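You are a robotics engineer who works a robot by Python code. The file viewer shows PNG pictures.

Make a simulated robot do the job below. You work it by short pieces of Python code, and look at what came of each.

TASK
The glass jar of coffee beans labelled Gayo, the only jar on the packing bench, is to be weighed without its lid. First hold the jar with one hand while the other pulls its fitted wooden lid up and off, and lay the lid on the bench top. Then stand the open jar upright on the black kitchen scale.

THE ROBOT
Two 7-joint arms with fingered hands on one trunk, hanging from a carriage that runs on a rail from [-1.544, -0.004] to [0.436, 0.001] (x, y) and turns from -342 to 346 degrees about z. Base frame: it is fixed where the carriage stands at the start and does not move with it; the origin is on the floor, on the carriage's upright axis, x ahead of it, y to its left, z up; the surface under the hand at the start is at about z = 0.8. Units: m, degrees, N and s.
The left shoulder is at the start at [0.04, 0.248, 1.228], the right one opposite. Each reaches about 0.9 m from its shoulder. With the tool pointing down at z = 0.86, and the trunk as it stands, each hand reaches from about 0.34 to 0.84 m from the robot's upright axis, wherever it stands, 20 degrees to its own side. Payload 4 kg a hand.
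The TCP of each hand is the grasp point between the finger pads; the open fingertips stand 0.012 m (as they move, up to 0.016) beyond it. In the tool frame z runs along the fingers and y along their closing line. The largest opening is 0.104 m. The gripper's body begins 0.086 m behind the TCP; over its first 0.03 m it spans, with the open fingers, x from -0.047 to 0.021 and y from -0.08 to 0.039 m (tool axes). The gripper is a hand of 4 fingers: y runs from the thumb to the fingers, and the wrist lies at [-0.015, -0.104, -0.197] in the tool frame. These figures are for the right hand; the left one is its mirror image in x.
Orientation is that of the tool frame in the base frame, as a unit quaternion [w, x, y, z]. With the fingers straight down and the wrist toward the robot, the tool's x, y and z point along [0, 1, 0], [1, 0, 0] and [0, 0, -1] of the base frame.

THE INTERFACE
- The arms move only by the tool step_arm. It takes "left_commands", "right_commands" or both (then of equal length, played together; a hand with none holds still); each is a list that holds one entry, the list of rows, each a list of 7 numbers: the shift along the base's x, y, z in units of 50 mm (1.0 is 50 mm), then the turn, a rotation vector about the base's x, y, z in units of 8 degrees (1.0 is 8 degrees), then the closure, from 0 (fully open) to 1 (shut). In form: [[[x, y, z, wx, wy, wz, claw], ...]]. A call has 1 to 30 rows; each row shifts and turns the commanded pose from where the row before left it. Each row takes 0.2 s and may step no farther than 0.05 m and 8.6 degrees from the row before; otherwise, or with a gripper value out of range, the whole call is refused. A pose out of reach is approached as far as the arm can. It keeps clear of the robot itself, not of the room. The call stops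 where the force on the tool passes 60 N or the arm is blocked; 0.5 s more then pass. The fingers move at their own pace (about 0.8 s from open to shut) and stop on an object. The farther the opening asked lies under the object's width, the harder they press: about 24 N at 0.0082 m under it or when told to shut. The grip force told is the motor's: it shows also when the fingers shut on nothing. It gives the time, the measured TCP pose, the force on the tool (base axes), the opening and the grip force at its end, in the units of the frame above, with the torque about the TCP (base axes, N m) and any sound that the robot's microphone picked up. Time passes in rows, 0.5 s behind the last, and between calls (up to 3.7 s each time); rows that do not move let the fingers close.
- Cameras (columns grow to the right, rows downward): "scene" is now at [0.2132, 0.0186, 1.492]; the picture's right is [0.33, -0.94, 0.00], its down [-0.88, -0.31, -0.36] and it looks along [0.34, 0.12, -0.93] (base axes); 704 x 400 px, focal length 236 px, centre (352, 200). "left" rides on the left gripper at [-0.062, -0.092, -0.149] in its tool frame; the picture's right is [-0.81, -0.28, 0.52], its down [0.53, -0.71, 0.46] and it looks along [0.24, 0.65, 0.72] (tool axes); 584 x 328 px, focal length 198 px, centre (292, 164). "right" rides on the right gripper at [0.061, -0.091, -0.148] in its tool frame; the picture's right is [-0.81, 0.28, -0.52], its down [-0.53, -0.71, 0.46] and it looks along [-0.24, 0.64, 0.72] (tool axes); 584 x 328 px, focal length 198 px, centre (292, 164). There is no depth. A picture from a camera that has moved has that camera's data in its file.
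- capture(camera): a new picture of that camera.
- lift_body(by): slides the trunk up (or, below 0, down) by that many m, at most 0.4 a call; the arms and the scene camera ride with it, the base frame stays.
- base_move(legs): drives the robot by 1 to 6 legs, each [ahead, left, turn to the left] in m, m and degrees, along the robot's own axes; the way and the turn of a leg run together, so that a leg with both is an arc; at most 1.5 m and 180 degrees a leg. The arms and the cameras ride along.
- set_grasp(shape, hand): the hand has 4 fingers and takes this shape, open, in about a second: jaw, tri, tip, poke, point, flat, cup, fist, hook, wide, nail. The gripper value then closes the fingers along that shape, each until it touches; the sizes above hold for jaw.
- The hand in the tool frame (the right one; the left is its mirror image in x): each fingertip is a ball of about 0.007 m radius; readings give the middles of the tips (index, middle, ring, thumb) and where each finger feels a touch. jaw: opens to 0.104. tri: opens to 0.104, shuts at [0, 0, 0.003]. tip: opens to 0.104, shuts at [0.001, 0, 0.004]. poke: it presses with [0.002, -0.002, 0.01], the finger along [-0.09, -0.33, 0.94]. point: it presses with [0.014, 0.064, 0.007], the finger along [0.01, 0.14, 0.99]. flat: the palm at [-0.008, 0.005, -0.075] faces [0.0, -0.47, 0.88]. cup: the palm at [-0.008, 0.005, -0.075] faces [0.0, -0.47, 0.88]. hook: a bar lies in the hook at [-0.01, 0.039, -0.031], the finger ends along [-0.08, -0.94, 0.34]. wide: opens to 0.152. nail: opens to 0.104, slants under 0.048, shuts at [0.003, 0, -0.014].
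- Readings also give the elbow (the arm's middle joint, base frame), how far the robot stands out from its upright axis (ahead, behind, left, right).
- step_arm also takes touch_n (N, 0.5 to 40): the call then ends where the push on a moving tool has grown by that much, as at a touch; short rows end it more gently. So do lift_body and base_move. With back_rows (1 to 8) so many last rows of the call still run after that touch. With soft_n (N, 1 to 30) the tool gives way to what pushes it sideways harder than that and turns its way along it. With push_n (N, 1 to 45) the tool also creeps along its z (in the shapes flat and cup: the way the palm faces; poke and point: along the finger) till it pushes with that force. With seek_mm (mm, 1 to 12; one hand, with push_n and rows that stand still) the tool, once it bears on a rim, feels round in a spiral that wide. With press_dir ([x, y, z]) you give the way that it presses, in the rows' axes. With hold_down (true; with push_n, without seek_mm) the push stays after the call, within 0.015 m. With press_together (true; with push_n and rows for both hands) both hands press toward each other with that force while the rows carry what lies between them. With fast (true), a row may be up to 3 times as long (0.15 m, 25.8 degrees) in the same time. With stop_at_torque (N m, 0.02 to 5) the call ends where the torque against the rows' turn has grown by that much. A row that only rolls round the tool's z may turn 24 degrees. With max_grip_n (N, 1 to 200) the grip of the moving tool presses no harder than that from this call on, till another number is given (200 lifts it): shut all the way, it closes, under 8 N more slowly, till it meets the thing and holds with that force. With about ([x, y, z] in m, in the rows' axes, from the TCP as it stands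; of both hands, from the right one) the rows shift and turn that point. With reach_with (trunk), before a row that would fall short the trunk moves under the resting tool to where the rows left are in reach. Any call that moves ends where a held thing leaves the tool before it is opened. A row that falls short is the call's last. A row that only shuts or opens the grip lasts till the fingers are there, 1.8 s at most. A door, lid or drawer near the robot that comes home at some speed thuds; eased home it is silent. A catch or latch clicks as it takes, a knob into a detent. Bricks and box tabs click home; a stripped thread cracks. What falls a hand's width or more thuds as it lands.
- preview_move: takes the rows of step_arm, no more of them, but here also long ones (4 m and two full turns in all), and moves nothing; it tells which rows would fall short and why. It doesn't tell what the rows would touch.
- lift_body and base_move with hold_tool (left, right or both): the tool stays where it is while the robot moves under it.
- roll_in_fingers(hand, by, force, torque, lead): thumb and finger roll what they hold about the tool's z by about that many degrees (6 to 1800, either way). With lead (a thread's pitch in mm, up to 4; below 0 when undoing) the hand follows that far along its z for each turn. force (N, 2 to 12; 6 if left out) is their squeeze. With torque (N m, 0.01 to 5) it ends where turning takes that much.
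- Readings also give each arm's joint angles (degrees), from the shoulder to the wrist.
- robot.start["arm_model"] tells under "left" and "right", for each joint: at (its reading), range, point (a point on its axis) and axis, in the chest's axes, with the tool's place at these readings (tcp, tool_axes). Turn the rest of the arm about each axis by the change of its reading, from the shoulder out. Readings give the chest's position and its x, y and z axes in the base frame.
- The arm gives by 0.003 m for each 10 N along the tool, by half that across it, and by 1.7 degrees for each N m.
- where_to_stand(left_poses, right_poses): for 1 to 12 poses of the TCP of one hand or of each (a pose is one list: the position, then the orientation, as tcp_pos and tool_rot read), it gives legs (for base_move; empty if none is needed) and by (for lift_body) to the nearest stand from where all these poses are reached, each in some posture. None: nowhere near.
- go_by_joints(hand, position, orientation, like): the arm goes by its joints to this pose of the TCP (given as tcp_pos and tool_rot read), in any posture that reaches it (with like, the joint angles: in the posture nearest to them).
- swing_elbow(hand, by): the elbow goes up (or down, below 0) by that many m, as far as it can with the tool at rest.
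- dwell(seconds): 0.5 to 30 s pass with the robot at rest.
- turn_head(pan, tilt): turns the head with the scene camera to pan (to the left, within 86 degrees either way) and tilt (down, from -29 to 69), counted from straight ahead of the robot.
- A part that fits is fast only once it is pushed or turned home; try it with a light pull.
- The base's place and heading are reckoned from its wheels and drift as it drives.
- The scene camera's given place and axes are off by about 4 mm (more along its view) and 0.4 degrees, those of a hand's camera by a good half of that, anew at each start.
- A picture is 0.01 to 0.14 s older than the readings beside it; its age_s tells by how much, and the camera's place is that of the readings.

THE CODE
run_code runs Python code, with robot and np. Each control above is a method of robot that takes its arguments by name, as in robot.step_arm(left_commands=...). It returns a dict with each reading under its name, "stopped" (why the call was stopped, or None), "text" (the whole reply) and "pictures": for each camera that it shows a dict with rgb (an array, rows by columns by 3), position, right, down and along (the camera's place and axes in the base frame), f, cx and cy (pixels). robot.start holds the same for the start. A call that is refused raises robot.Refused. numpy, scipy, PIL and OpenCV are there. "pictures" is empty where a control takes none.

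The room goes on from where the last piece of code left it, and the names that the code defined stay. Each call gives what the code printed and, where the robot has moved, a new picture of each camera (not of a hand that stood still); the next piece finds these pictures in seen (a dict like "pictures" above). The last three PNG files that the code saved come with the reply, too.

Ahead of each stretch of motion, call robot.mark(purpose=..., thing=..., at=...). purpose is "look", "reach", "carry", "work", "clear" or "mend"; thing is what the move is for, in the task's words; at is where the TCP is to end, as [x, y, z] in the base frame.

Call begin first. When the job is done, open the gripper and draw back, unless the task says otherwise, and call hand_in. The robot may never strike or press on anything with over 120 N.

Request:
begin()

```text
The code runs in /workdir/runs/start0.
clock: 0.0
left_tcp_pos: [0.5229, 0.2299, 1.1463]
left_tool_rot: [0.001, 0.707, 0.707, 0.0]
left_ft_force: [0.8, -0.4, 0.8]
left_ft_torque: [0.01, -0.02, -0.01]
left_grip_width: 0.1036
left_finger_force: 0.1
left_shape: jaw
left_fingertips: [[-0.0052, 0.0578, 0.003], [0.0116, 0.0591, 0.0038], [0.0283, 0.0598, 0.0003], [0.0002, -0.0584, 0.0028]]
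left_joint angles: [78.4, 58.4, -57.6, 119.3, -115.7, 91.8, -126.6]
left_elbow: [0.228, 0.5131, 1.2068]
right_tcp_pos: [0.5776, -0.2217, 1.0843]
right_tool_rot: [-0.001, 0.707, 0.707, 0.0]
right_ft_force: [-0.8, -0.4, 0.2]
right_ft_torque: [0.0, 0.01, 0.01]
right_grip_width: 0.1036
right_finger_force: 0.0
right_shape: jaw
right_fingertips: [[0.0062, 0.0576, 0.0039], [-0.0104, 0.0588, 0.0034], [-0.0282, 0.0585, 0.0005], [0.0002, -0.0589, 0.002]]
right_joint angles: [75.8, 54.0, -64.7, 110.5, -122.6, 83.0, -128.1]
right_elbow: [0.2486, -0.4955, 1.1901]
trunk travel left (down, up): [-0.35, 0.413]
robot x, y, heading: [-0.0007, 0.0001, 0.1]
stands out: [0.653, 0.094, 0.59, 0.573]
chest position: [0.0001, -0.0006, 1.2278]
chest axes: [[1.0, 0.0, 0.0], [0.0, 1.0, 0.0], [0.0, 0.0, 1.0]]
head pan, tilt: [19.2, 68.8]
at 0 s; pictures: scene, right, left
```

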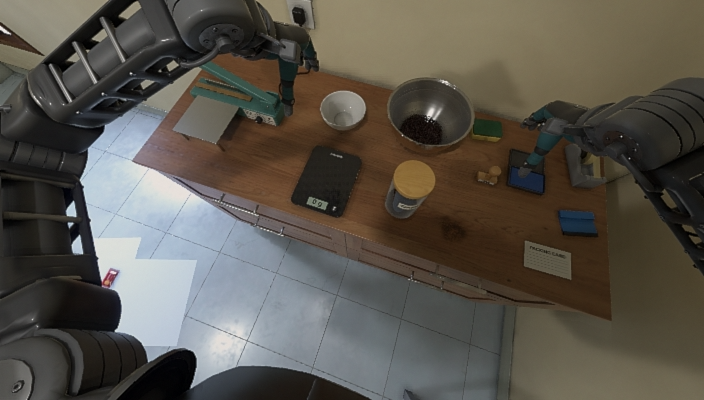

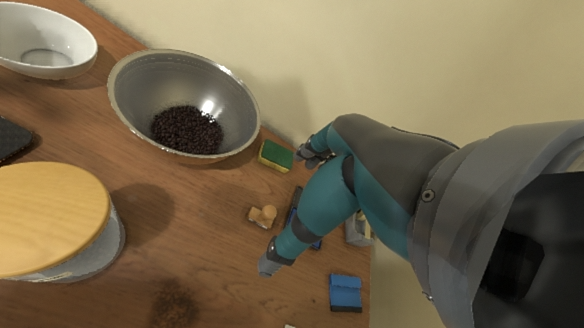

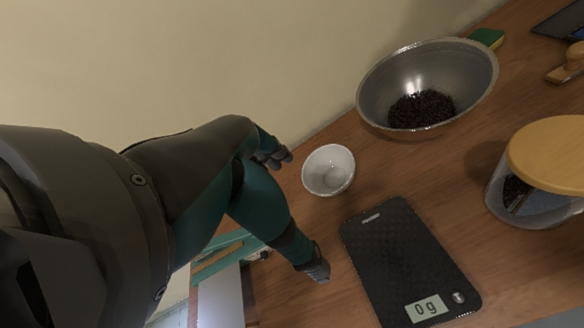

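```python
import numpy as np, json
from PIL import Image
S=robot.start
print(S.keys())
for k,p in S['pictures'].items():
    print(k,{a:(np.round(b,4).tolist() if a!='rgb' else b.shape) for a,b in p.items()})
print(json.dumps(S['arm_model'],default=lambda o:np.round(o,4).tolist()))
def crop(p,box,s,name):
    im=Image.fromarray(p['rgb']).crop(box)
    im=im.resize((im.width*s,im.height*s),Image.BICUBIC); im.save(name)
P=S['pictures']
crop(P['scene'],(270,60,530,280),5,'a.png')
crop(P['right'],(0,100,240,328),5,'b.png')
crop(P['left'],(320,60,584,328),4,'c.png')
```

```text
dict_keys(['stopped', 'text', 'clock', 'left_tcp_pos', 'left_tool_rot', 'left_ft_force', 'left_ft_torque', 'left_grip_width', 'left_finger_force', 'left_shape', 'left_fingertips', 'left_joint angles', 'left_elbow', 'right_tcp_pos', 'right_tool_rot', 'right_ft_force', 'right_ft_torque', 'right_grip_width', 'right_finger_force', 'right_shape', 'right_fingertips', 'right_joint angles', 'right_elbow', 'trunk travel left (down, up)', 'robot x, y, heading', 'stands out', 'chest position', 'chest axes', 'head pan, tilt', 'pictures', 'arm_model'])
scene {'position': [0.2132, 0.0186, 1.492], 'right': [0.3291, -0.9443, 0.0], 'down': [-0.8801, -0.3068, -0.3624], 'along': [0.3422, 0.1193, -0.932], 'f': 236.4, 'cx': 352.0, 'cy': 200.0, 'age_s': 0.044, 'rgb': (400, 704, 3)}
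right {'position': [0.4856, -0.1613, 1.2329], 'right': [0.2763, -0.8104, 0.5166], 'down': [-0.7119, -0.5337, -0.4565], 'along': [0.6456, -0.2416, -0.7244], 'f': 198.4, 'cx': 292.0, 'cy': 164.0, 'age_s': 0.046, 'rgb': (328, 584, 3)}
left {'position': [0.4294, 0.1681, 1.2958], 'right': [-0.2749, -0.8101, -0.5179], 'down': [-0.7134, 0.5329, -0.4551], 'along': [0.6446, 0.2444, -0.7244], 'f': 198.4, 'cx': 292.0, 'cy': 164.0, 'age_s': 0.049, 'rgb': (328, 584, 3)}
{"left": {"at": [78.39, 58.44, -57.57, 119.32, -115.68, 91.77, -126.63], "range": [[-66.0, 170.0], [-23.0, 147.0], [-147.0, 147.0], [2.0, 144.0], [-164.0, 164.0], [-115.0, 115.0], [-172.0, 172.0]], "point": [[0.04, 0.1765, 0.0], [0.04, 0.2483, 0.0], [0.0899, 0.3312, -0.0102], [0.2313, 0.5112, -0.0224], [0.3088, 0.4371, 0.0236], [0.4181, 0.2453, 0.1153], [0.4512, 0.2453, 0.0714]], "axis": [[0.0, -1.0, 0.0], [0.2012, 0.0, 0.9796], [-0.5127, -0.8521, 0.1053], [0.2779, -0.2807, -0.9187], [-0.4572, 0.8024, -0.3835], [0.641, 0.5962, 0.4834], [-0.6021, 0.0, 0.7984]], "slides": [false, false, false, false, false, false, false], "tcp": [0.5226, 0.2303, -0.0819], "tool_axes": [[0.0004, 1.0, 0.0003], [1.0, -0.0004, 0.0004], [0.0004, 0.0003, -1.0]]}, "right": {"at": [75.8, 53.98, -64.65, 110.5, -122.59, 82.99, -128.12], "range": [[-66.0, 170.0], [-23.0, 147.0], [-147.0, 147.0], [2.0, 144.0], [-164.0, 164.0], [-115.0, 115.0], [-172.0, 172.0]], "point": [[0.04, -0.1765, 0.0], [0.04, -0.2483, 0.0], [0.0955, -0.327, -0.014], [0.25, -0.4943, -0.0396], [0.3385, -0.4241, -0.0107], [0.4729, -0.2374, 0.0542], [0.506, -0.2373, 0.0103]], "axis": [[0.0, -1.0, 0.0], [-0.2454, 0.0, -0.9694], [0.5702, -0.8088, -0.1443], [-0.1139, -0.2518, 0.9611], [0.5624, 0.7811, 0.2713], [-0.6287, 0.617, -0.4733], [0.6016, 0.0004, -0.7988]], "slides": [false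, false, false, false, false, false, false], "tcp": [0.5773, -0.2223, -0.1431], "tool_axes": [[-0.0005, 1.0, 0.0001], [1.0, 0.0005, -0.0002], [-0.0002, 0.0001, -1.0]]}}
at 0 s; pictures: a.png, b.png, c.png
```

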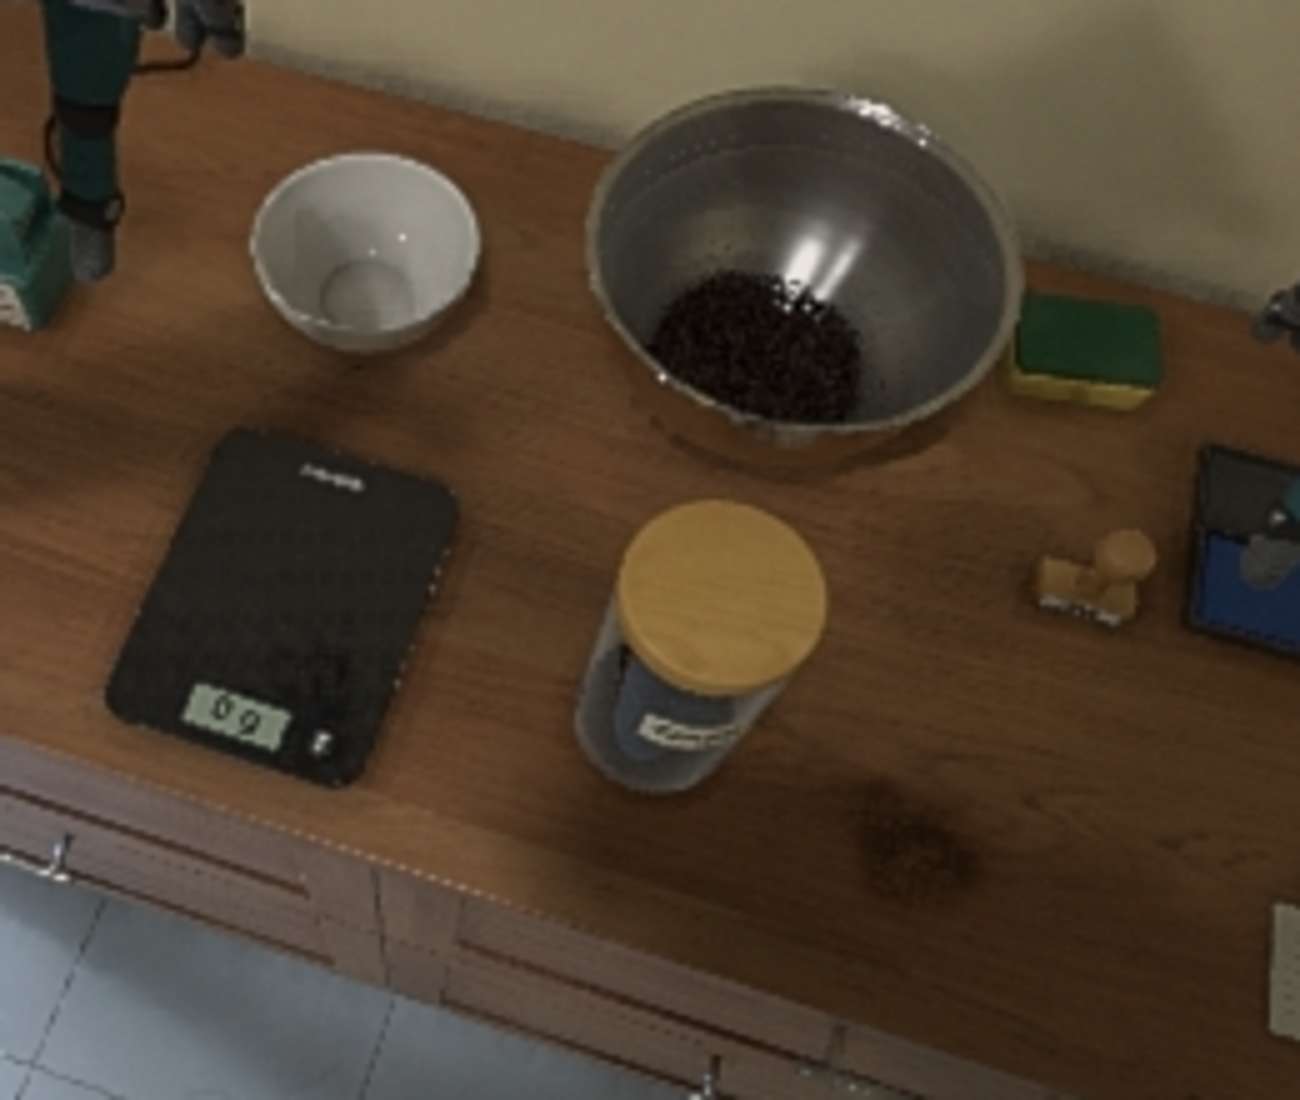

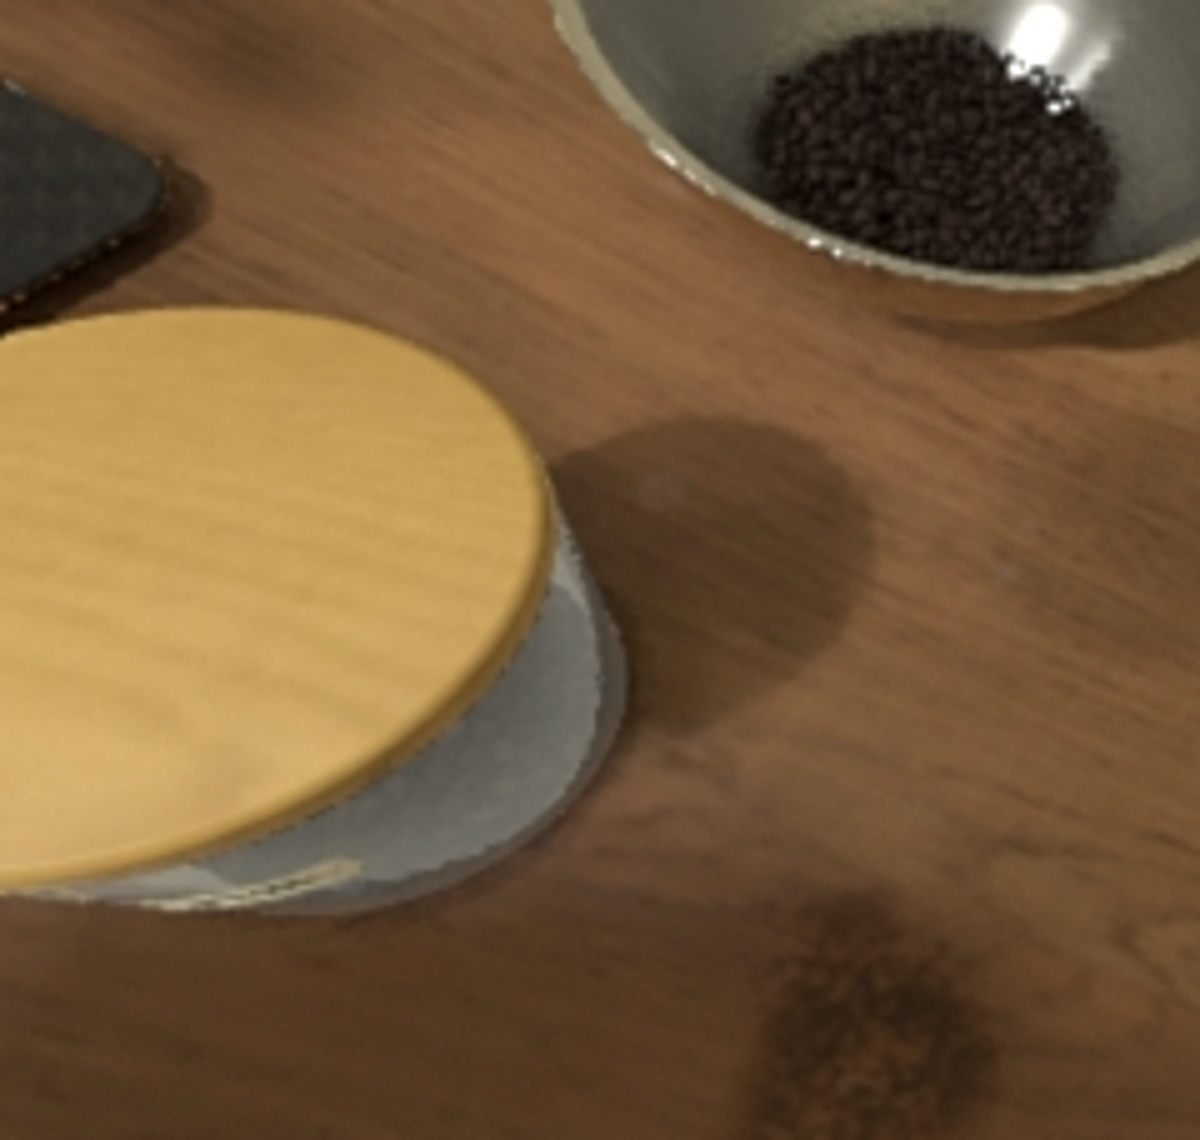

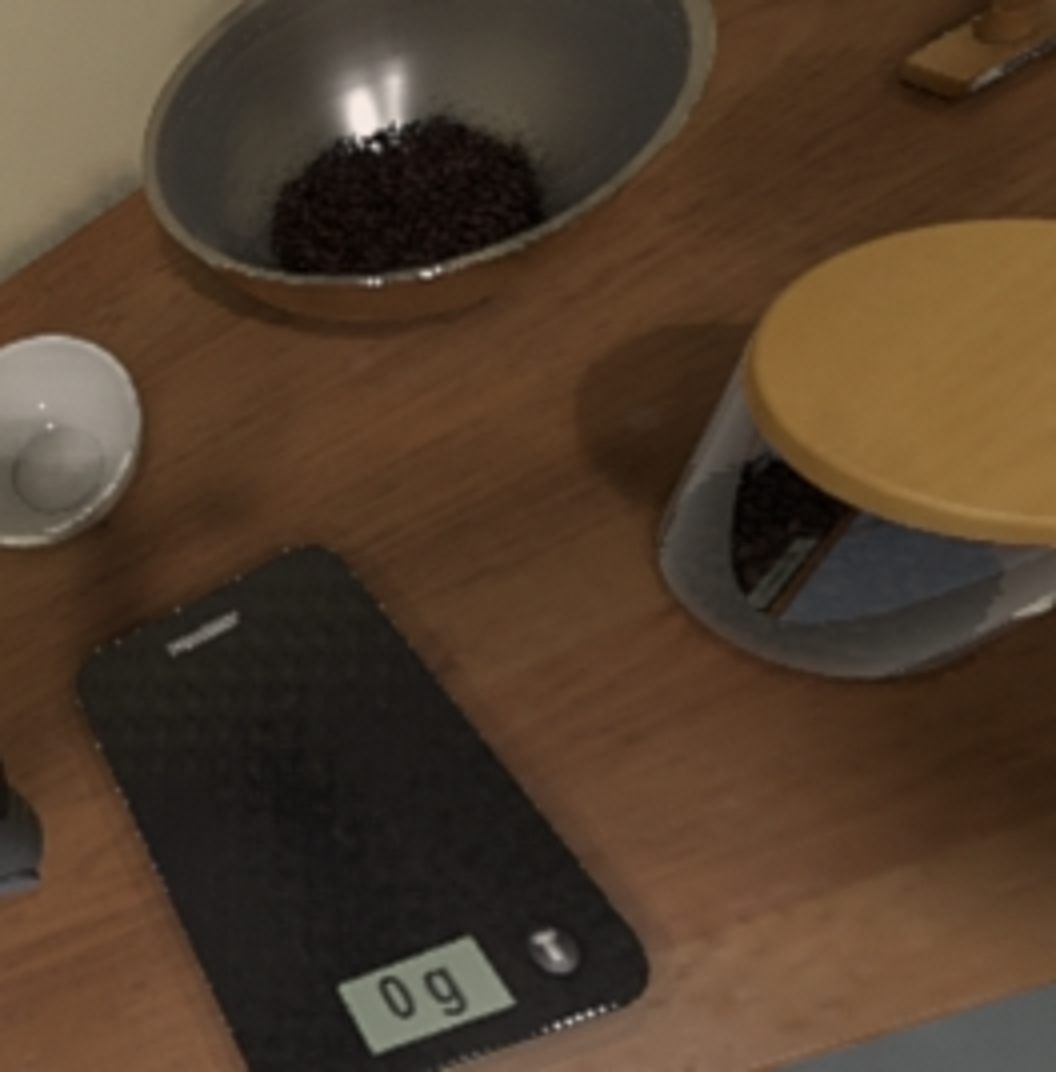

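```python
import cv2
from scipy.optimize import least_squares
from scipy.spatial.transform import Rotation as Rot
def avgcap(cam,n=6):
    ps=[robot.capture(camera=cam)['pictures'][cam] for _ in range(n)]
    p=dict(ps[-1]); p['rgb']=np.mean([q['rgb'].astype(float) for q in ps],0).round().astype(np.uint8); return p
P0={c:avgcap(c) for c in ['scene','left','right']}
def ray(p,u,v):
    d=np.array(p['along'])+(u-p['cx'])/p['f']*np.array(p['right'])+(v-p['cy'])/p['f']*np.array(p['down'])
    return np.array(p['position']),d/np.linalg.norm(d)
def onz(p,u,v,z):
    o,d=ray(p,u,v); return o+d*(z-o[2])/d[2]
def proj(p,X):
    X=np.atleast_2d(X)-np.array(p['position'])
    z=X@np.array(p['along'])
    return np.stack([p['cx']+p['f']*(X@np.array(p['right']))/z,p['cy']+p['f']*(X@np.array(p['down']))/z],1)
def tri(*obs):
    A=np.zeros((3,3));b=np.zeros(3)
    for p,u,v in obs:
        o,d=ray(p,u,v);M=np.eye(3)-np.outer(d,d);A+=M;b+=M@o
    X=np.linalg.solve(A,b)
    return X,[np.round(proj(p,X)[0]-[u,v],2) for p,u,v in obs]
sc=lambda x,y:(P0['scene'],270+x/5,60+y/5)
rc=lambda x,y:(P0['right'],x/5,100+y/5)
lc=lambda x,y:(P0['left'],320+x/4,60+y/4)
print('button',tri(sc(321,743),lc(553,950)))
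print('logo',tri(sc(332,477),lc(203,634)))
print('disp',tri(sc(197,682),lc(338,987)),tri(sc(292,711),lc(471,936)),tri(sc(277,752),lc(516,1003)),tri(sc(182,720),lc(374,1054)))
def bright(p,box,s,name,g=0.6,lines=()):
    im=(255*(p['rgb']/255.)**g).astype(np.uint8)
    im=np.array(Image.fromarray(im).crop(box).resize(((box[2]-box[0])*s,(box[3]-box[1])*s),Image.BICUBIC))
    for X,col in lines:
        uv=(proj(p,X)-np.array(box[:2]))*s
        for q in uv: cv2.circle(im,(int(q[0]),int(q[1])),1,col,-1)
    Image.fromarray(im).save(name)
bright(P0['scene'],(370,145,450,230),12,'a.png')
bright(P0['right'],(0,140,150,300),7,'b.png')
bright(P0['left'],(470,100,584,240),8,'c.png')
```

```text
button (array([0.40960321, 0.14342384, 0.83917092]), [array([-0.42,  0.11]), array([ 0.31, -0.73])])
logo (array([0.57261296, 0.19650085, 0.85279862]), [array([-0.28,  0.11]), array([ 0.13, -0.4 ])])
disp (array([0.42109823, 0.22494653, 0.84196954]), [array([-0.  , -0.01]), array([0.01, 0.04])]) (array([0.4221197 , 0.16645591, 0.84075081]), [array([-0.47,  0.1 ]), array([ 0.36, -0.76])]) (array([0.39812135, 0.1667016 , 0.83272645]), [array([-0.25,  0.05]), array([ 0.21, -0.4 ])]) (array([0.39764722, 0.22578286, 0.83606304]), [array([-0.03, -0.  ]), array([0.03, 0.  ])])
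at 0 s; pictures: a.png, b.png, c.png
```

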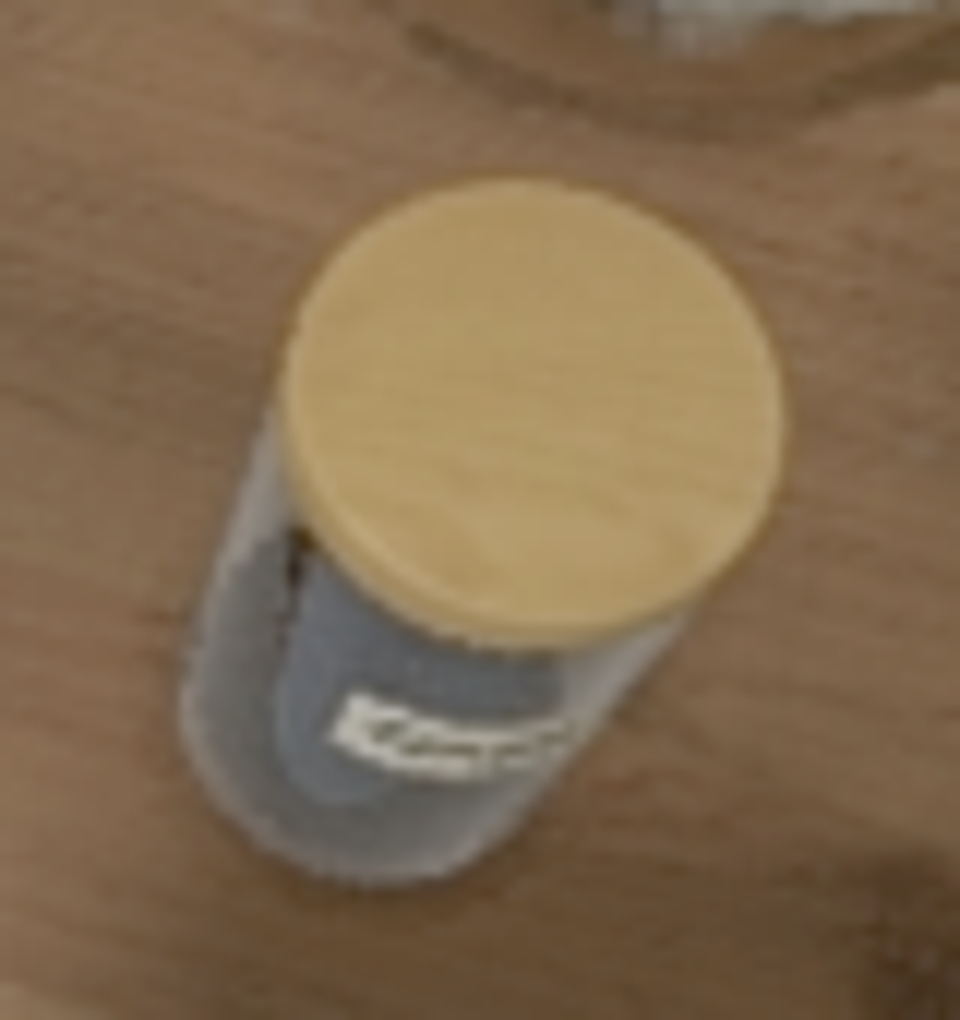

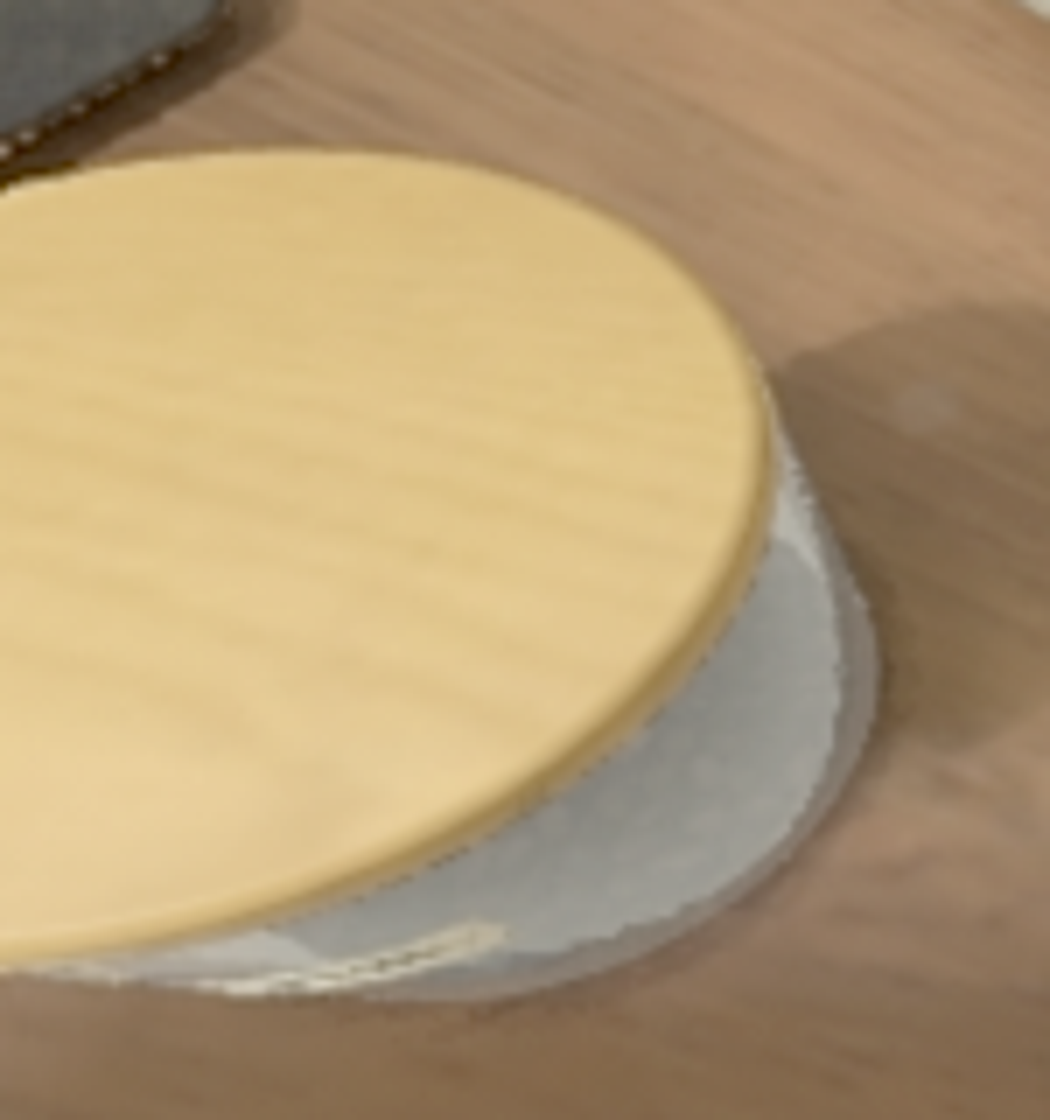

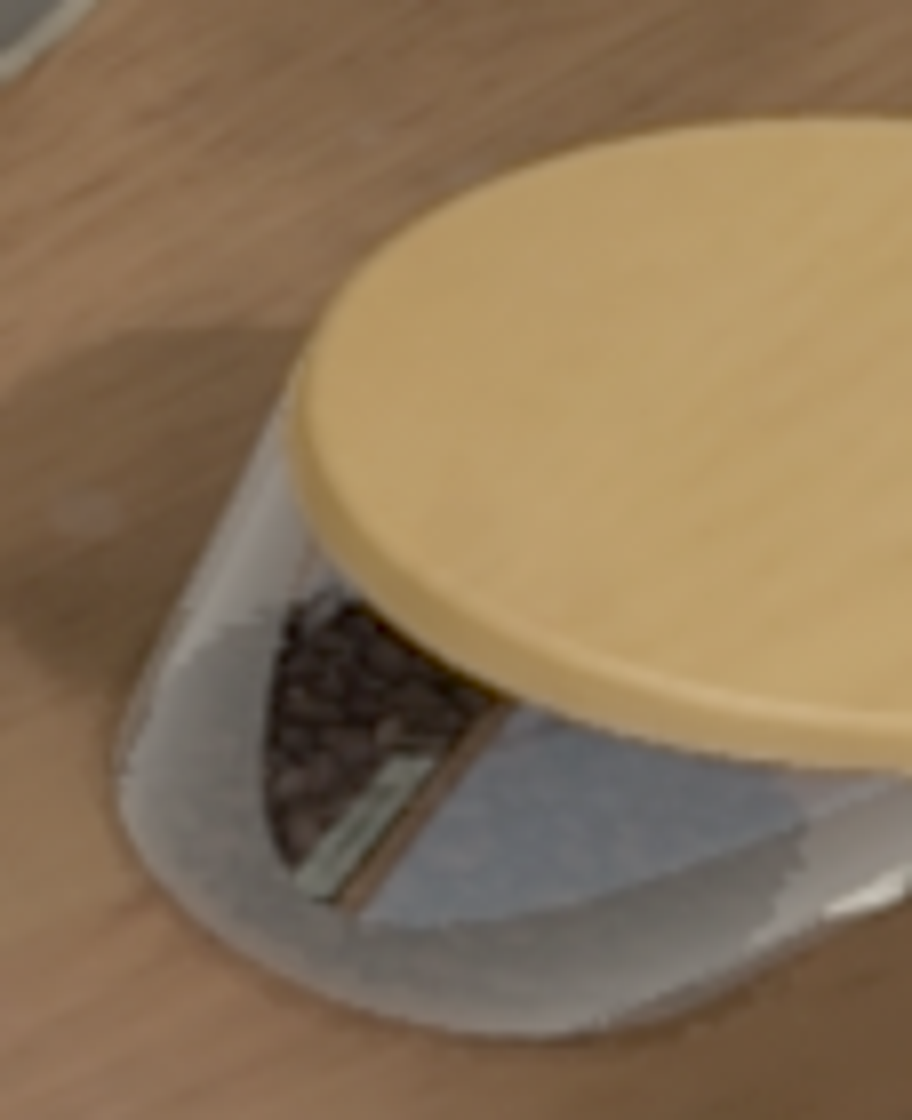

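```python
sa=lambda x,y:(P0['scene'],370+x/12,145+y/12)
rb=lambda x,y:(P0['right'],x/7,140+y/7)
lb=lambda x,y:(P0['left'],470+x/8,100+y/8)
top=[sa(*q) for q in [(300,325),(350,245),(430,192),(520,178),(620,198),(710,255),(770,340),(786,420),(770,505)]]+\
    [rb(*q) for q in [(20,185),(150,157),(300,148),(450,160),(580,200),(680,265),(745,345)]]+\
    [lb(*q) for q in [(320,335),(380,250),(480,183),(600,140),(750,118),(900,118)]]
bot=[sa(*q) for q in [(305,510),(360,585),(440,637),(530,652),(620,637)]]+\
    [rb(*q) for q in [(770,540),(715,650),(620,750),(500,835),(380,890),(250,930),(120,958)]]+\
    [lb(*q) for q in [(305,510),(360,595),(450,665),(560,720),(700,757),(850,773)]]
base=[sa(*q) for q in [(183,730),(215,800),(280,860),(360,885),(440,878)]]+\
    [rb(*q) for q in [(880,680),(860,770),(800,855),(700,930),(580,980),(470,1000)]]+\
    [lb(*q) for q in [(120,810),(165,890),(260,970),(380,1020),(500,1038),(600,1030)]]
side=[sa(*q) for q in [(265,425),(230,520),(195,620),(680,630),(600,720),(530,800)]]+\
    [rb(*q) for q in [(790,430),(830,520),(865,595),(100,980),(300,997)]]+\
    [lb(*q) for q in [(280,400),(220,510),(160,625),(125,720),(850,925),(750,975)]]
def res(v,full=False):
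    x,y,zt,zb,z0,R,r=v; out=[]
    for pts,z,rr in [(top,zt,R),(bot,zb,R),(base,z0,r)]:
        out+= [np.hypot(*(onz(*o,z)[:2]-[x,y]))-rr for o in pts]
    for o in side:
        c,d=ray(*o); d=d[:2]/np.linalg.norm(d[:2]); w=np.array([x,y])-c[:2]
        out.append(abs(w[0]*d[1]-w[1]*d[0])-r)
    return np.array(out)
f=least_squares(res,[0.48,-0.04,0.99,0.98,0.82,0.05,0.048]); print(f.x.round(4)); print((res(f.x)*1000).round(1))
# per-camera shift allowed
cams=['scene','left','right']
def res2(v):
    out=[];base_pos={c:np.array(P0[c]['position']) for c in cams}
    for i,c in enumerate(cams): P0[c]['position']=base_pos[c]+v[7+3*i:10+3*i]
    r=res(v[:7])
    for c in cams: P0[c]['position']=base_pos[c]
    return np.r_[r/0.0006,v[7:10]/0.005,v[10:]/0.003]
f2=least_squares(res2,np.r_[f.x,np.zeros(9)]); print(f2.x.round(4)); print(res2(f2.x).round(1))
print(np.sqrt(np.diag(np.linalg.inv(f2.jac.T@f2.jac))).round(4))
```

```text
[ 0.5025 -0.0416  0.9779  0.9611  0.8014  0.0493  0.0498]
[ 1.6  2.9  4.6  4.9  4.6  3.4  1.8  0.1 -1.  -2.4 -1.3 -0.7  0.5  1.2
  1.7  2.6 -3.7 -4.8 -4.7 -4.2 -3.7 -3.  -2.  -2.7 -2.9 -4.1 -4.4  2.7
  2.4  1.8  1.3  0.2 -0.8 -1.2 -2.5 -0.2  1.6  3.2  3.7  3.8 -0.7 -2.1
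 -2.6 -3.4 -3.4  2.8  3.1  2.7  1.1 -0.7 -1.8 -3.2 -0.9  2.2  4.1  4.8
  4.8  1.   1.1  0.9 -1.8 -3.4 -4.8  3.   3.2  3.6 -2.2 -1.7 -4.  -3.6
 -3.4 -5.5  5.5  5.4]
[ 5.018e-01 -4.200e-02  9.778e-01  9.589e-01  7.993e-01  4.900e-02
  4.960e-02 -3.700e-03 -1.900e-03 -3.000e-03  4.500e-03 -6.000e-04
 -1.200e-03 -3.200e-03  1.300e-03  2.300e-03]
[ 0.8 -0.2  0.6  0.3  0.1 -0.1  0.1  0.1  1.4 -0.3  0.2 -0.3 -0.1 -0.5
 -0.9 -0.1  1.   0.4  0.5  0.7 -0.1 -0.7 -0.9  0.1  1.3 -0.1 -0.8 -0.6
 -0.5 -0.5 -0.  -0.5 -0.9 -0.1 -0.8  0.1  0.5  1.2  0.3 -0.7 -0.6 -0.3
  0.9  0.6  0.5 -0.5  0.7  1.2  0.4 -0.5 -0.4 -1.9 -1.6  0.   0.6  0.3
 -0.3 -0.7 -0.4 -0.8  1.3 -1.3 -3.7  0.2  0.5  1.3 -0.1  0.8  0.7  1.4
  1.7 -1.8  1.   0.8 -0.7 -0.4 -0.6  1.5 -0.2 -0.4 -1.1  0.4  0.8]
[0.0021 0.002  0.0038 0.004  0.0054 0.0005 0.0005 0.0029 0.002  0.0028
 0.002  0.0025 0.002  0.0021 0.0026 0.0021]
at 0 s; pictures: none, as the robot has not moved
```

```python
def ortho(p,z,name,xr=(0.25,0.95),yr=(-0.65,0.8),res=0.001,g=0.6):
    xs=np.arange(xr[1],xr[0],-res); ys=np.arange(yr[1],yr[0],-res)
    Y,X=np.meshgrid(ys,xs)
    uv=proj(p,np.stack([X.ravel(),Y.ravel(),np.full(X.size,z)],1)).reshape(*X.shape,2).astype(np.float32)-0.5
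    im=cv2.remap((255*(p['rgb']/255.)**g).astype(np.uint8),uv[...,0],uv[...,1],cv2.INTER_CUBIC)
    for x in np.arange(np.ceil(xr[0]*10)/10,xr[1],0.1):
        r=int((xr[1]-x)/res); cv2.line(im,(0,r),(im.shape[1],r),(0,255,255),1); cv2.putText(im,'%.1f'%x,(2,r-2),0,0.5,(255,255,0),1)
    for y in np.arange(np.ceil(yr[0]*10)/10,yr[1],0.1):
        c=int((yr[1]-y)/res); cv2.line(im,(c,0),(c,im.shape[0]),(0,255,255),1); cv2.putText(im,'%.1f'%y,(c+2,14),0,0.5,(255,255,0),1)
    if name: Image.fromarray(im).save(name)
    return im
ortho(P0['scene'],0.80,'a.png')
ortho(P0['left'],0.80,'b.png')
ortho(P0['right'],0.80,'c.png')
```

```text
at 0 s; pictures: a.png, b.png, c.png
```

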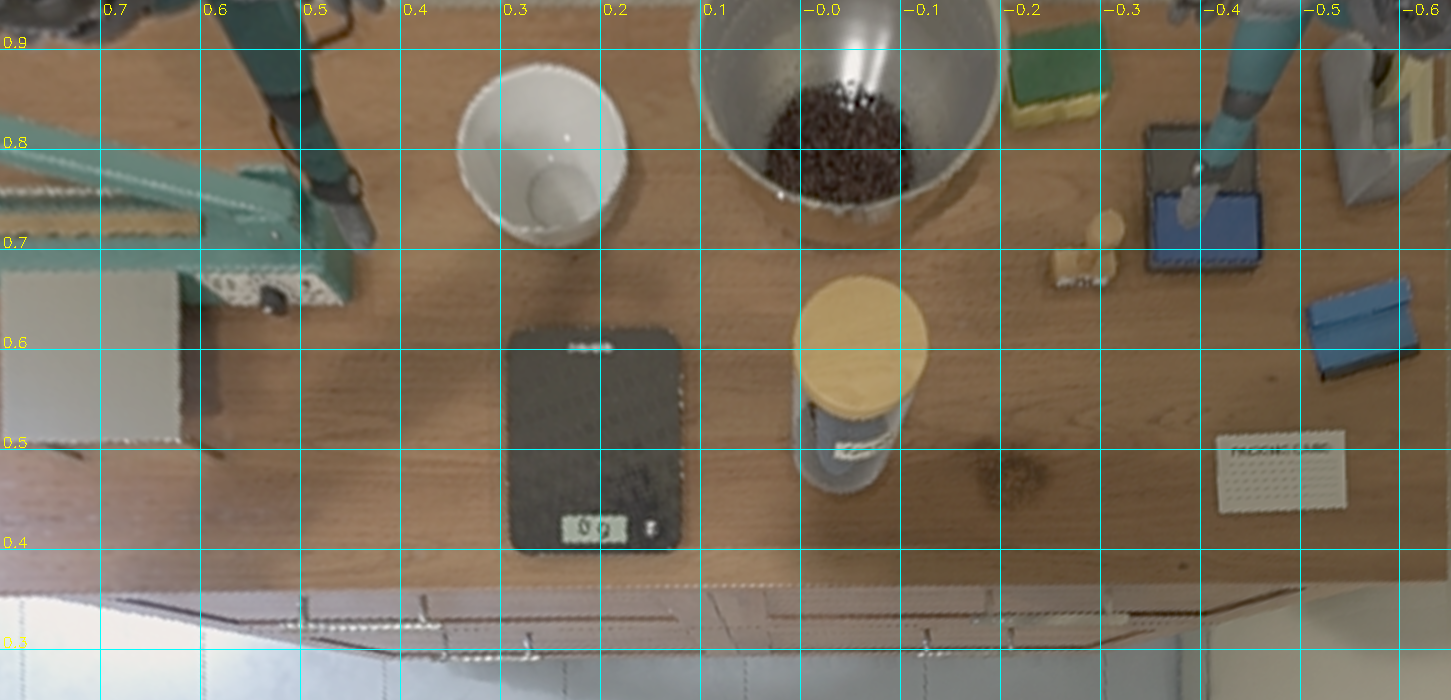

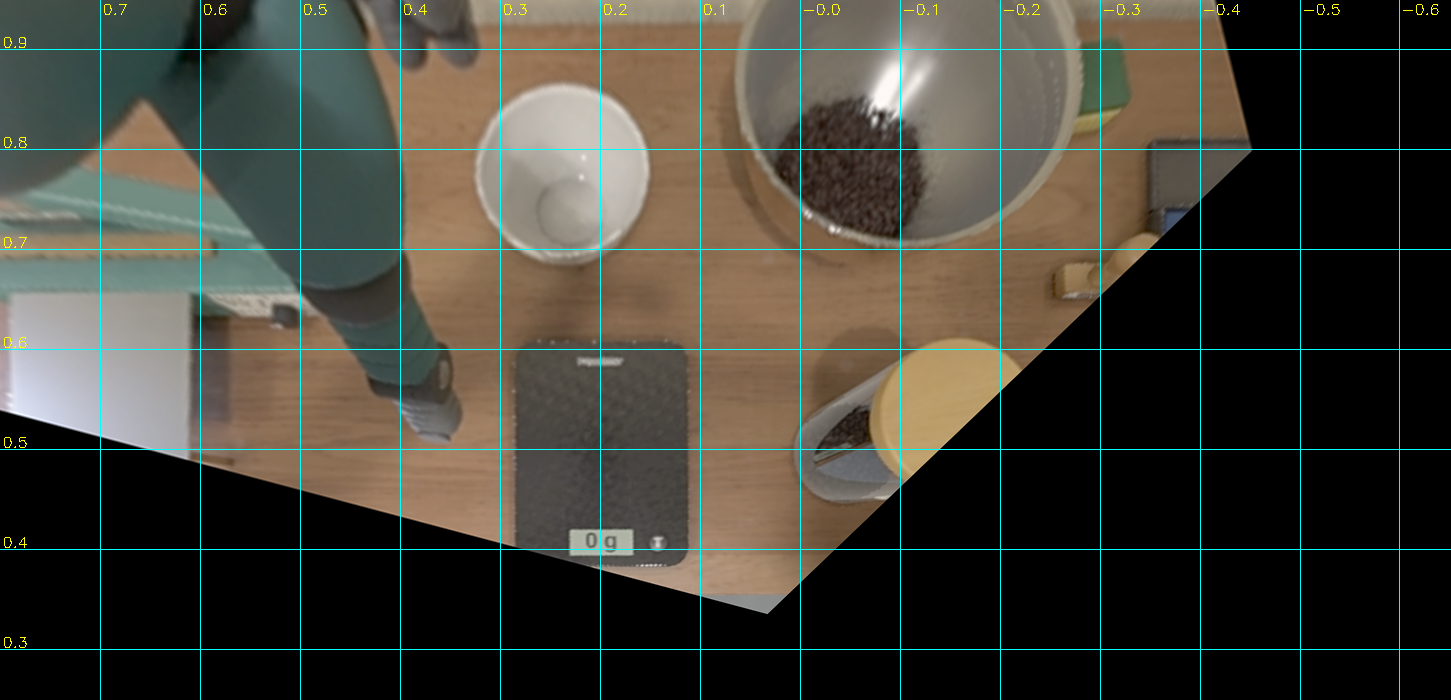

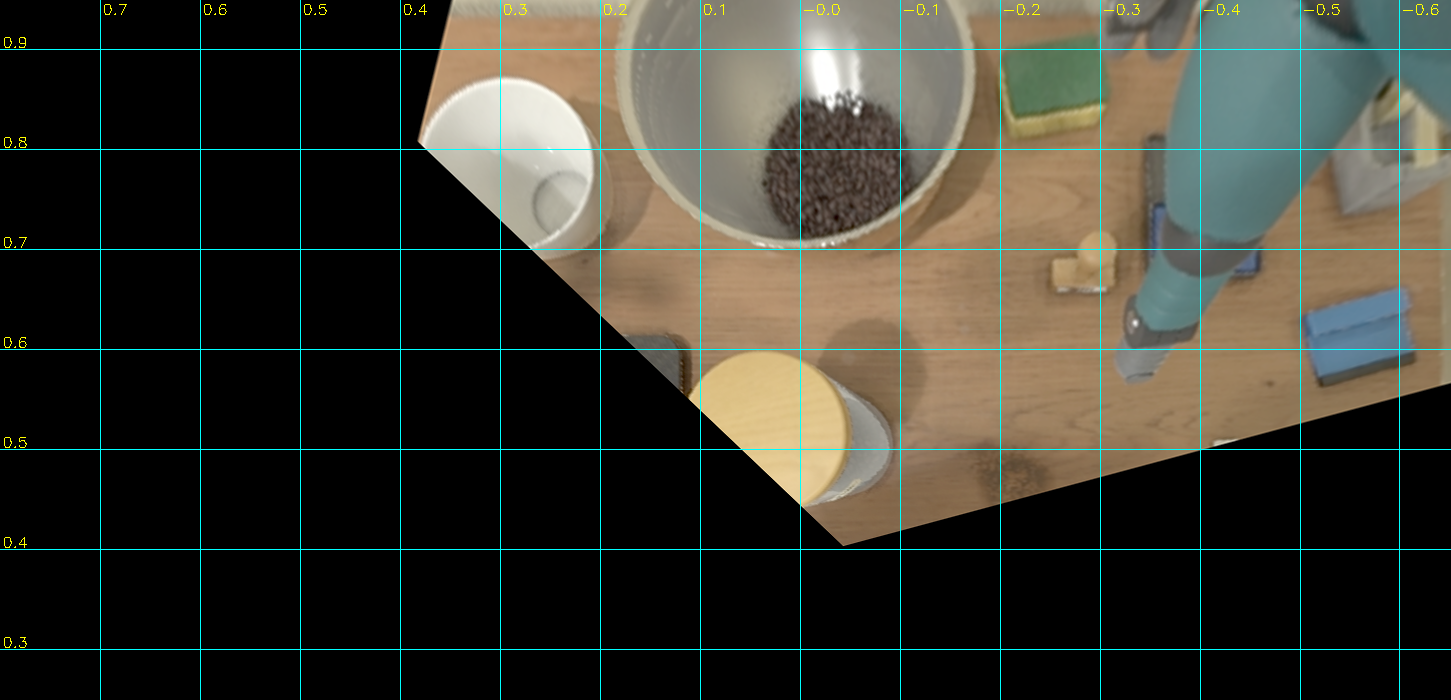

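```python
from scipy.spatial.transform import Slerp
from scipy.interpolate import CubicSpline
def q2R(q): return Rot.from_quat([q[1],q[2],q[3],q[0]])
def R2q(R): q=R.as_quat(); return [float(q[3]),float(q[0]),float(q[1]),float(q[2])]
Rz=lambda a:Rot.from_euler('z',a,degrees=True)
DOWN=Rot.from_matrix(np.array([[0,1,0],[1,0,0],[0,0,-1]]).T)
SIDE0=Rot.from_matrix(np.array([[0,0,-1],[0,1,0],[1,0,0]]).T)
def fk(hand,q):
    m=S['arm_model'][hand]; T=np.eye(4); pts=[]
    for i in range(7):
        p=np.array(m['point'][i]); a=np.array(m['axis'][i]); a=a/np.linalg.norm(a)
        pts.append(T[:3,:3]@p+T[:3,3])
        R=Rot.from_rotvec(a*np.radians(q[i]-m['at'][i])).as_matrix()
        M=np.eye(4); M[:3,:3]=R; M[:3,3]=p-R@p; T=T@M
    c=np.array(S['chest position'])
    return T[:3,:3]@np.array(m['tcp'])+T[:3,3]+c, Rot.from_matrix(T[:3,:3]@np.array(m['tool_axes']).T), np.array(pts)+c
def ik(hand,p,R,q0):
    rg=np.array(S['arm_model'][hand]['range'])
    def r(q):
        P,Q,_=fk(hand,q); return np.r_[(P-p)*1000,(Q*R.inv()).as_rotvec()*300,(q-q0)*0.003]
    f=least_squares(r,np.clip(q0,rg[:,0]+1,rg[:,1]-1),bounds=(rg[:,0],rg[:,1])); return f.x,np.linalg.norm(f.fun[:6])
def rows_from(poses,claws):
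    out=[]
    for (p0,R0),(p1,R1),c in zip(poses[:-1],poses[1:],claws):
        out.append([*((np.array(p1)-p0)/0.05).tolist(),*(np.degrees((R1*R0.inv()).as_rotvec())/8).tolist(),float(c)])
    return out
def ease(n,a=0.3):
    t=(np.arange(n)+0.5)/n; v=np.minimum(1,np.minimum(t,1-t)/a+0.15); return np.r_[0,np.cumsum(v)/v.sum()]
def bez(ctrl,R0,R1,n,rspan=(0,1),a=0.3):
    ctrl=np.array(ctrl,float); tt=np.linspace(0,1,400)
    from scipy.special import comb
    k=len(ctrl)-1; B=np.array([comb(k,i)*tt**i*(1-tt)**(k-i) for i in range(k+1)]).T@ctrl
    L=np.r_[0,np.cumsum(np.linalg.norm(np.diff(B,axis=0),axis=1))]+1e-9*tt; L/=L[-1]
    sl=Slerp([0,1],Rot.concatenate([R0,R1]))
    return [(np.array([np.interp(s,L,B[:,j]) for j in range(3)]),sl(float(np.clip((s-rspan[0])/(rspan[1]-rspan[0]),0,1)))) for s in ease(n,a)]
J=np.array([0.502,-0.042])
for yaw in [-30,-45,-60,-75]:
    R=Rz(yaw)*SIDE0
    for p in [np.r_[J,0.90],np.array([0.505,0.198,0.925])]:
        q,e=ik('left',p,R,np.array(S['left_joint angles'])); pts=fk('left',q)[2]
        print('L',yaw,p,q.round(0),round(e,1),'elbow',pts[3].round(2),'wrist',pts[5].round(2))
for yaw in [0,20,40,60]:
    R=Rz(yaw)*DOWN
    for p in [np.r_[J,0.972],np.array([0.52,-0.315,0.825])]:
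        q,e=ik('right',p,R,np.array(S['right_joint angles'])); pts=fk('right',q)[2]
        print('R',yaw,p,q.round(0),round(e,1),'elbow',pts[3].round(2),'wrist',pts[5].round(2))
```

```text
L -30 [ 0.502 -0.042  0.9  ] [ -20.  -21.  -28.   95. -124.  -31. -172.] 0.0 elbow [-0.03  0.12  0.94] wrist [ 0.28 -0.03  0.88]
L -30 [0.505 0.198 0.925] [ -26.  -16.    2.  118. -138.    2. -146.] 0.0 elbow [-0.07  0.16  0.93] wrist [0.28 0.21 0.91]
L -45 [ 0.502 -0.042  0.9  ] [ -21.  -18.  -22.  101. -131.  -10. -162.] 0.0 elbow [-0.04  0.14  0.93] wrist [0.29 0.02 0.88]
L -45 [0.505 0.198 0.925] [ -24.    7.   -1.  117. -128.    5. -135.] 0.0 elbow [-0.06  0.29  0.92] wrist [0.29 0.26 0.91]
L -60 [ 0.502 -0.042  0.9  ] [ -14.   -4.  -23.  103. -136.    2. -143.] 0.0 elbow [-0.01  0.21  0.91] wrist [0.31 0.08 0.88]
L -60 [0.505 0.198 0.925] [  10.   65.  -54.  113.  -86.  -33. -133.] 0.0 elbow [0.09 0.53 1.07] wrist [0.32 0.32 0.91]
L -75 [ 0.502 -0.042  0.9  ] [   9.   26.  -48.  101.  -85.  -10. -161.] 0.0 elbow [0.11 0.37 0.93] wrist [0.35 0.12 0.88]
L -75 [0.505 0.198 0.925] [  29.   69.  -71.  105. -115.  -31.  -97.] 0.0 elbow [0.12 0.54 1.11] wrist [0.35 0.36 0.91]
R 0 [ 0.502 -0.042  0.972] [  68.   32.  -77.  116. -143.   91. -103.] 0.0 elbow [ 0.31 -0.4   1.12] wrist [ 0.4  -0.06  1.17]
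R 0 [ 0.52  -0.315  0.825] [  50.   69.  -77.  111. -146.   49. -119.] 0.0 elbow [ 0.16 -0.54  1.14] wrist [ 0.42 -0.33  1.02]
R 20 [ 0.502 -0.042  0.972] [  67.   38.  -76.  117. -137.   77. -123.] 0.0 elbow [ 0.3  -0.42  1.13] wrist [ 0.41 -0.09  1.17]
R 20 [ 0.52  -0.315  0.825] [  53.   71.  -79.  107. -128.   36. -150.] 0.0 elbow [ 0.15 -0.54  1.15] wrist [ 0.43 -0.36  1.02]
R 40 [ 0.502 -0.042  0.972] [  67.   41.  -74.  115. -125.   66. -147.] 0.0 elbow [ 0.29 -0.44  1.13] wrist [ 0.43 -0.12  1.17]
R 40 [ 0.52  -0.315  0.825] [ 108.   60. -147.  103.  -99.   11. -172.] 14.2 elbow [ 0.22 -0.52  1.26] wrist [ 0.44 -0.38  1.02]
R 60 [ 0.502 -0.042  0.972] [  80.   43.  -87.  110. -103.   52. -172.] 0.0 elbow [ 0.29 -0.45  1.18] wrist [ 0.46 -0.14  1.17]
R 60 [ 0.52  -0.315  0.825] [ 106.   58. -147.  105. -113.    8. -172.] 72.2 elbow [ 0.23 -0.51  1.25] wrist [ 0.43 -0.36  1.01]
at 0 s; pictures: none, as the robot has not moved
```

```python
RL=Rz(-65)*SIDE0; RR=Rz(15)*DOWN
zL=RL.apply([0,0,1])
cur={'left':(np.array(S['left_tcp_pos']),q2R(S['left_tool_rot'])),'right':(np.array(S['right_tcp_pos']),q2R(S['right_tool_rot']))}
preL=np.r_[J,0.90]-0.11*zL
hovR=np.r_[J,1.03]
n=17
pl=bez([cur['left'][0],[0.47,0.23,1.0],preL-0.09*zL+[0,0,0.005],preL],cur['left'][1],RL,n,rspan=(0,0.9),a=0.2)
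pr=bez([cur['right'][0],[0.52,-0.09,1.085],hovR],cur['right'][1],RR,n)
rl=rows_from(pl,[0]*n); rr=rows_from(pr,[0]*n)
def chk(r): r=np.array(r); return (np.linalg.norm(r[:,:3],axis=1).max()*50).round(1),(np.linalg.norm(r[:,3:6],axis=1).max()*8).round(1)
print(chk(rl),chk(rr),preL)
print(robot.preview_move(left_commands=[rl],right_commands=[rr])['text'])
# left: go on to the jar, and from there to the scale
more=rows_from([pl[-1],(np.r_[J,0.90],RL),(np.r_[J,0.96],RL),(np.array([0.505,0.198,0.96]),RL),(np.array([0.505,0.198,0.92]),RL),(np.array([0.505,0.198,0.92])-0.12*zL,RL)],[0]*5)
print(robot.preview_move(left_commands=[rl+more])['text'])
more=rows_from([pr[-1],(np.r_[J,0.97],RR),(np.r_[J,1.03],RR),(np.array([0.52,-0.315,0.95]),RR),(np.array([0.52,-0.315,0.82]),RR)],[0]*4)
print(robot.preview_move(right_commands=[rr+more])['text'])
q=np.array(S['left_joint angles'])
for p,R in pl:
    q,e=ik('left',p,R,q); pts=fk('left',q)[2]; print(p.round(3),q.round(0),round(e,1),pts[3].round(2),pts[5].round(2))
```

```text
(np.float64(23.6), np.float64(7.1)) (np.float64(15.6), np.float64(1.1)) [0.45551199 0.05769386 0.9       ]
every row is in reach
left fingertips at the last pose, as now bent (base frame): [[0.509, 0.08, 0.906], [0.51, 0.079, 0.889], [0.51, 0.083, 0.872], [0.402, 0.031, 0.899]]
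right fingertips at the last pose, as now bent (base frame): [[0.556, -0.022, 1.028], [0.562, -0.038, 1.027], [0.566, -0.055, 1.031], [0.445, -0.058, 1.029]]
every row is in reach
left fingertips at the last pose, as now bent (base frame): [[0.508, 0.329, 0.926], [0.509, 0.328, 0.909], [0.508, 0.332, 0.892], [0.401, 0.28, 0.919]]
every row is in reach
right fingertips at the last pose, as now bent (base frame): [[0.574, -0.295, 0.818], [0.58, -0.311, 0.817], [0.584, -0.328, 0.821], [0.463, -0.331, 0.819]]
[0.523 0.23  1.146] [  78.   58.  -58.  119. -116.   92. -127.] 0.0 [0.23 0.51 1.21] [0.42 0.25 1.34]
[0.521 0.23  1.14 ] [  77.   60.  -57.  121. -115.   89. -125.] 0.0 [0.22 0.52 1.2 ] [0.41 0.25 1.34]
[0.516 0.229 1.127] [  74.   63.  -56.  123. -115.   84. -122.] 0.0 [0.21 0.53 1.2 ] [0.41 0.26 1.32]
[0.508 0.228 1.107] [  69.   69.  -56.  126. -116.   76. -118.] 0.0 [0.18 0.54 1.19] [0.39 0.28 1.29]
[0.5   0.224 1.085] [  64.   74.  -56.  130. -117.   66. -112.] 0.0 [0.15 0.55 1.19] [0.38 0.29 1.26]
[0.491 0.22  1.064] [  59.   79.  -58.  133. -120.   55. -106.] 0.0 [0.12 0.56 1.2 ] [0.36 0.3  1.23]
[0.483 0.213 1.043] [  54.   83.  -60.  135. -127.   44.  -97.] 0.0 [0.1  0.57 1.2 ] [0.35 0.31 1.19]
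[0.475 0.205 1.022] [  49.   85.  -63.  136. -138.   35.  -86.] 0.0 [0.09 0.57 1.2 ] [0.33 0.32 1.15]
[0.467 0.195 1.002] [  43.   86.  -64.  136. -155.   27.  -68.] 0.0 [0.09 0.57 1.2 ] [0.32 0.32 1.12]
[0.46  0.184 0.983] [  -5.   77.  -21.  136. -164.   25.  -66.] 0.0 [0.06 0.56 1.14] [0.31 0.32 1.08]
[0.453 0.17  0.965] [ -17.   63.  -13.  134. -164.   22.  -76.] 0.0 [0.02 0.53 1.07] [0.29 0.31 1.04]
[0.448 0.155 0.948] [ -21.   51.  -12.  131. -164.   17.  -83.] 0.0 [-0.01  0.5   1.02] [0.28 0.3  1.  ]
[0.444 0.137 0.932] [ -23.   42.  -14.  128. -164.   12.  -87.] 0.0 [-0.03  0.46  0.99] [0.28 0.28 0.97]
[0.443 0.118 0.919] [ -23.   35.  -16.  124. -164.    5.  -90.] 0.0 [-0.04  0.42  0.97] [0.27 0.26 0.93]
[0.444 0.097 0.909] [ -23.   28.  -19.  119. -164.   -2.  -91.] 0.0 [-0.04  0.39  0.95] [0.27 0.23 0.9 ]
[0.448 0.077 0.903] [ -21.   24.  -21.  116. -164.   -3.  -93.] 0.0 [-0.04  0.37  0.94] [0.27 0.21 0.89]
[0.453 0.064 0.901] [ -20.   22.  -22.  115. -164.   -3.  -94.] 0.0 [-0.04  0.36  0.93] [0.27 0.2  0.89]
[0.456 0.058 0.9  ] [ -19.   21.  -23.  114. -164.   -2.  -95.] 0.0 [-0.03  0.35  0.93] [0.28 0.19 0.88]
at 0 s; pictures: scene
```

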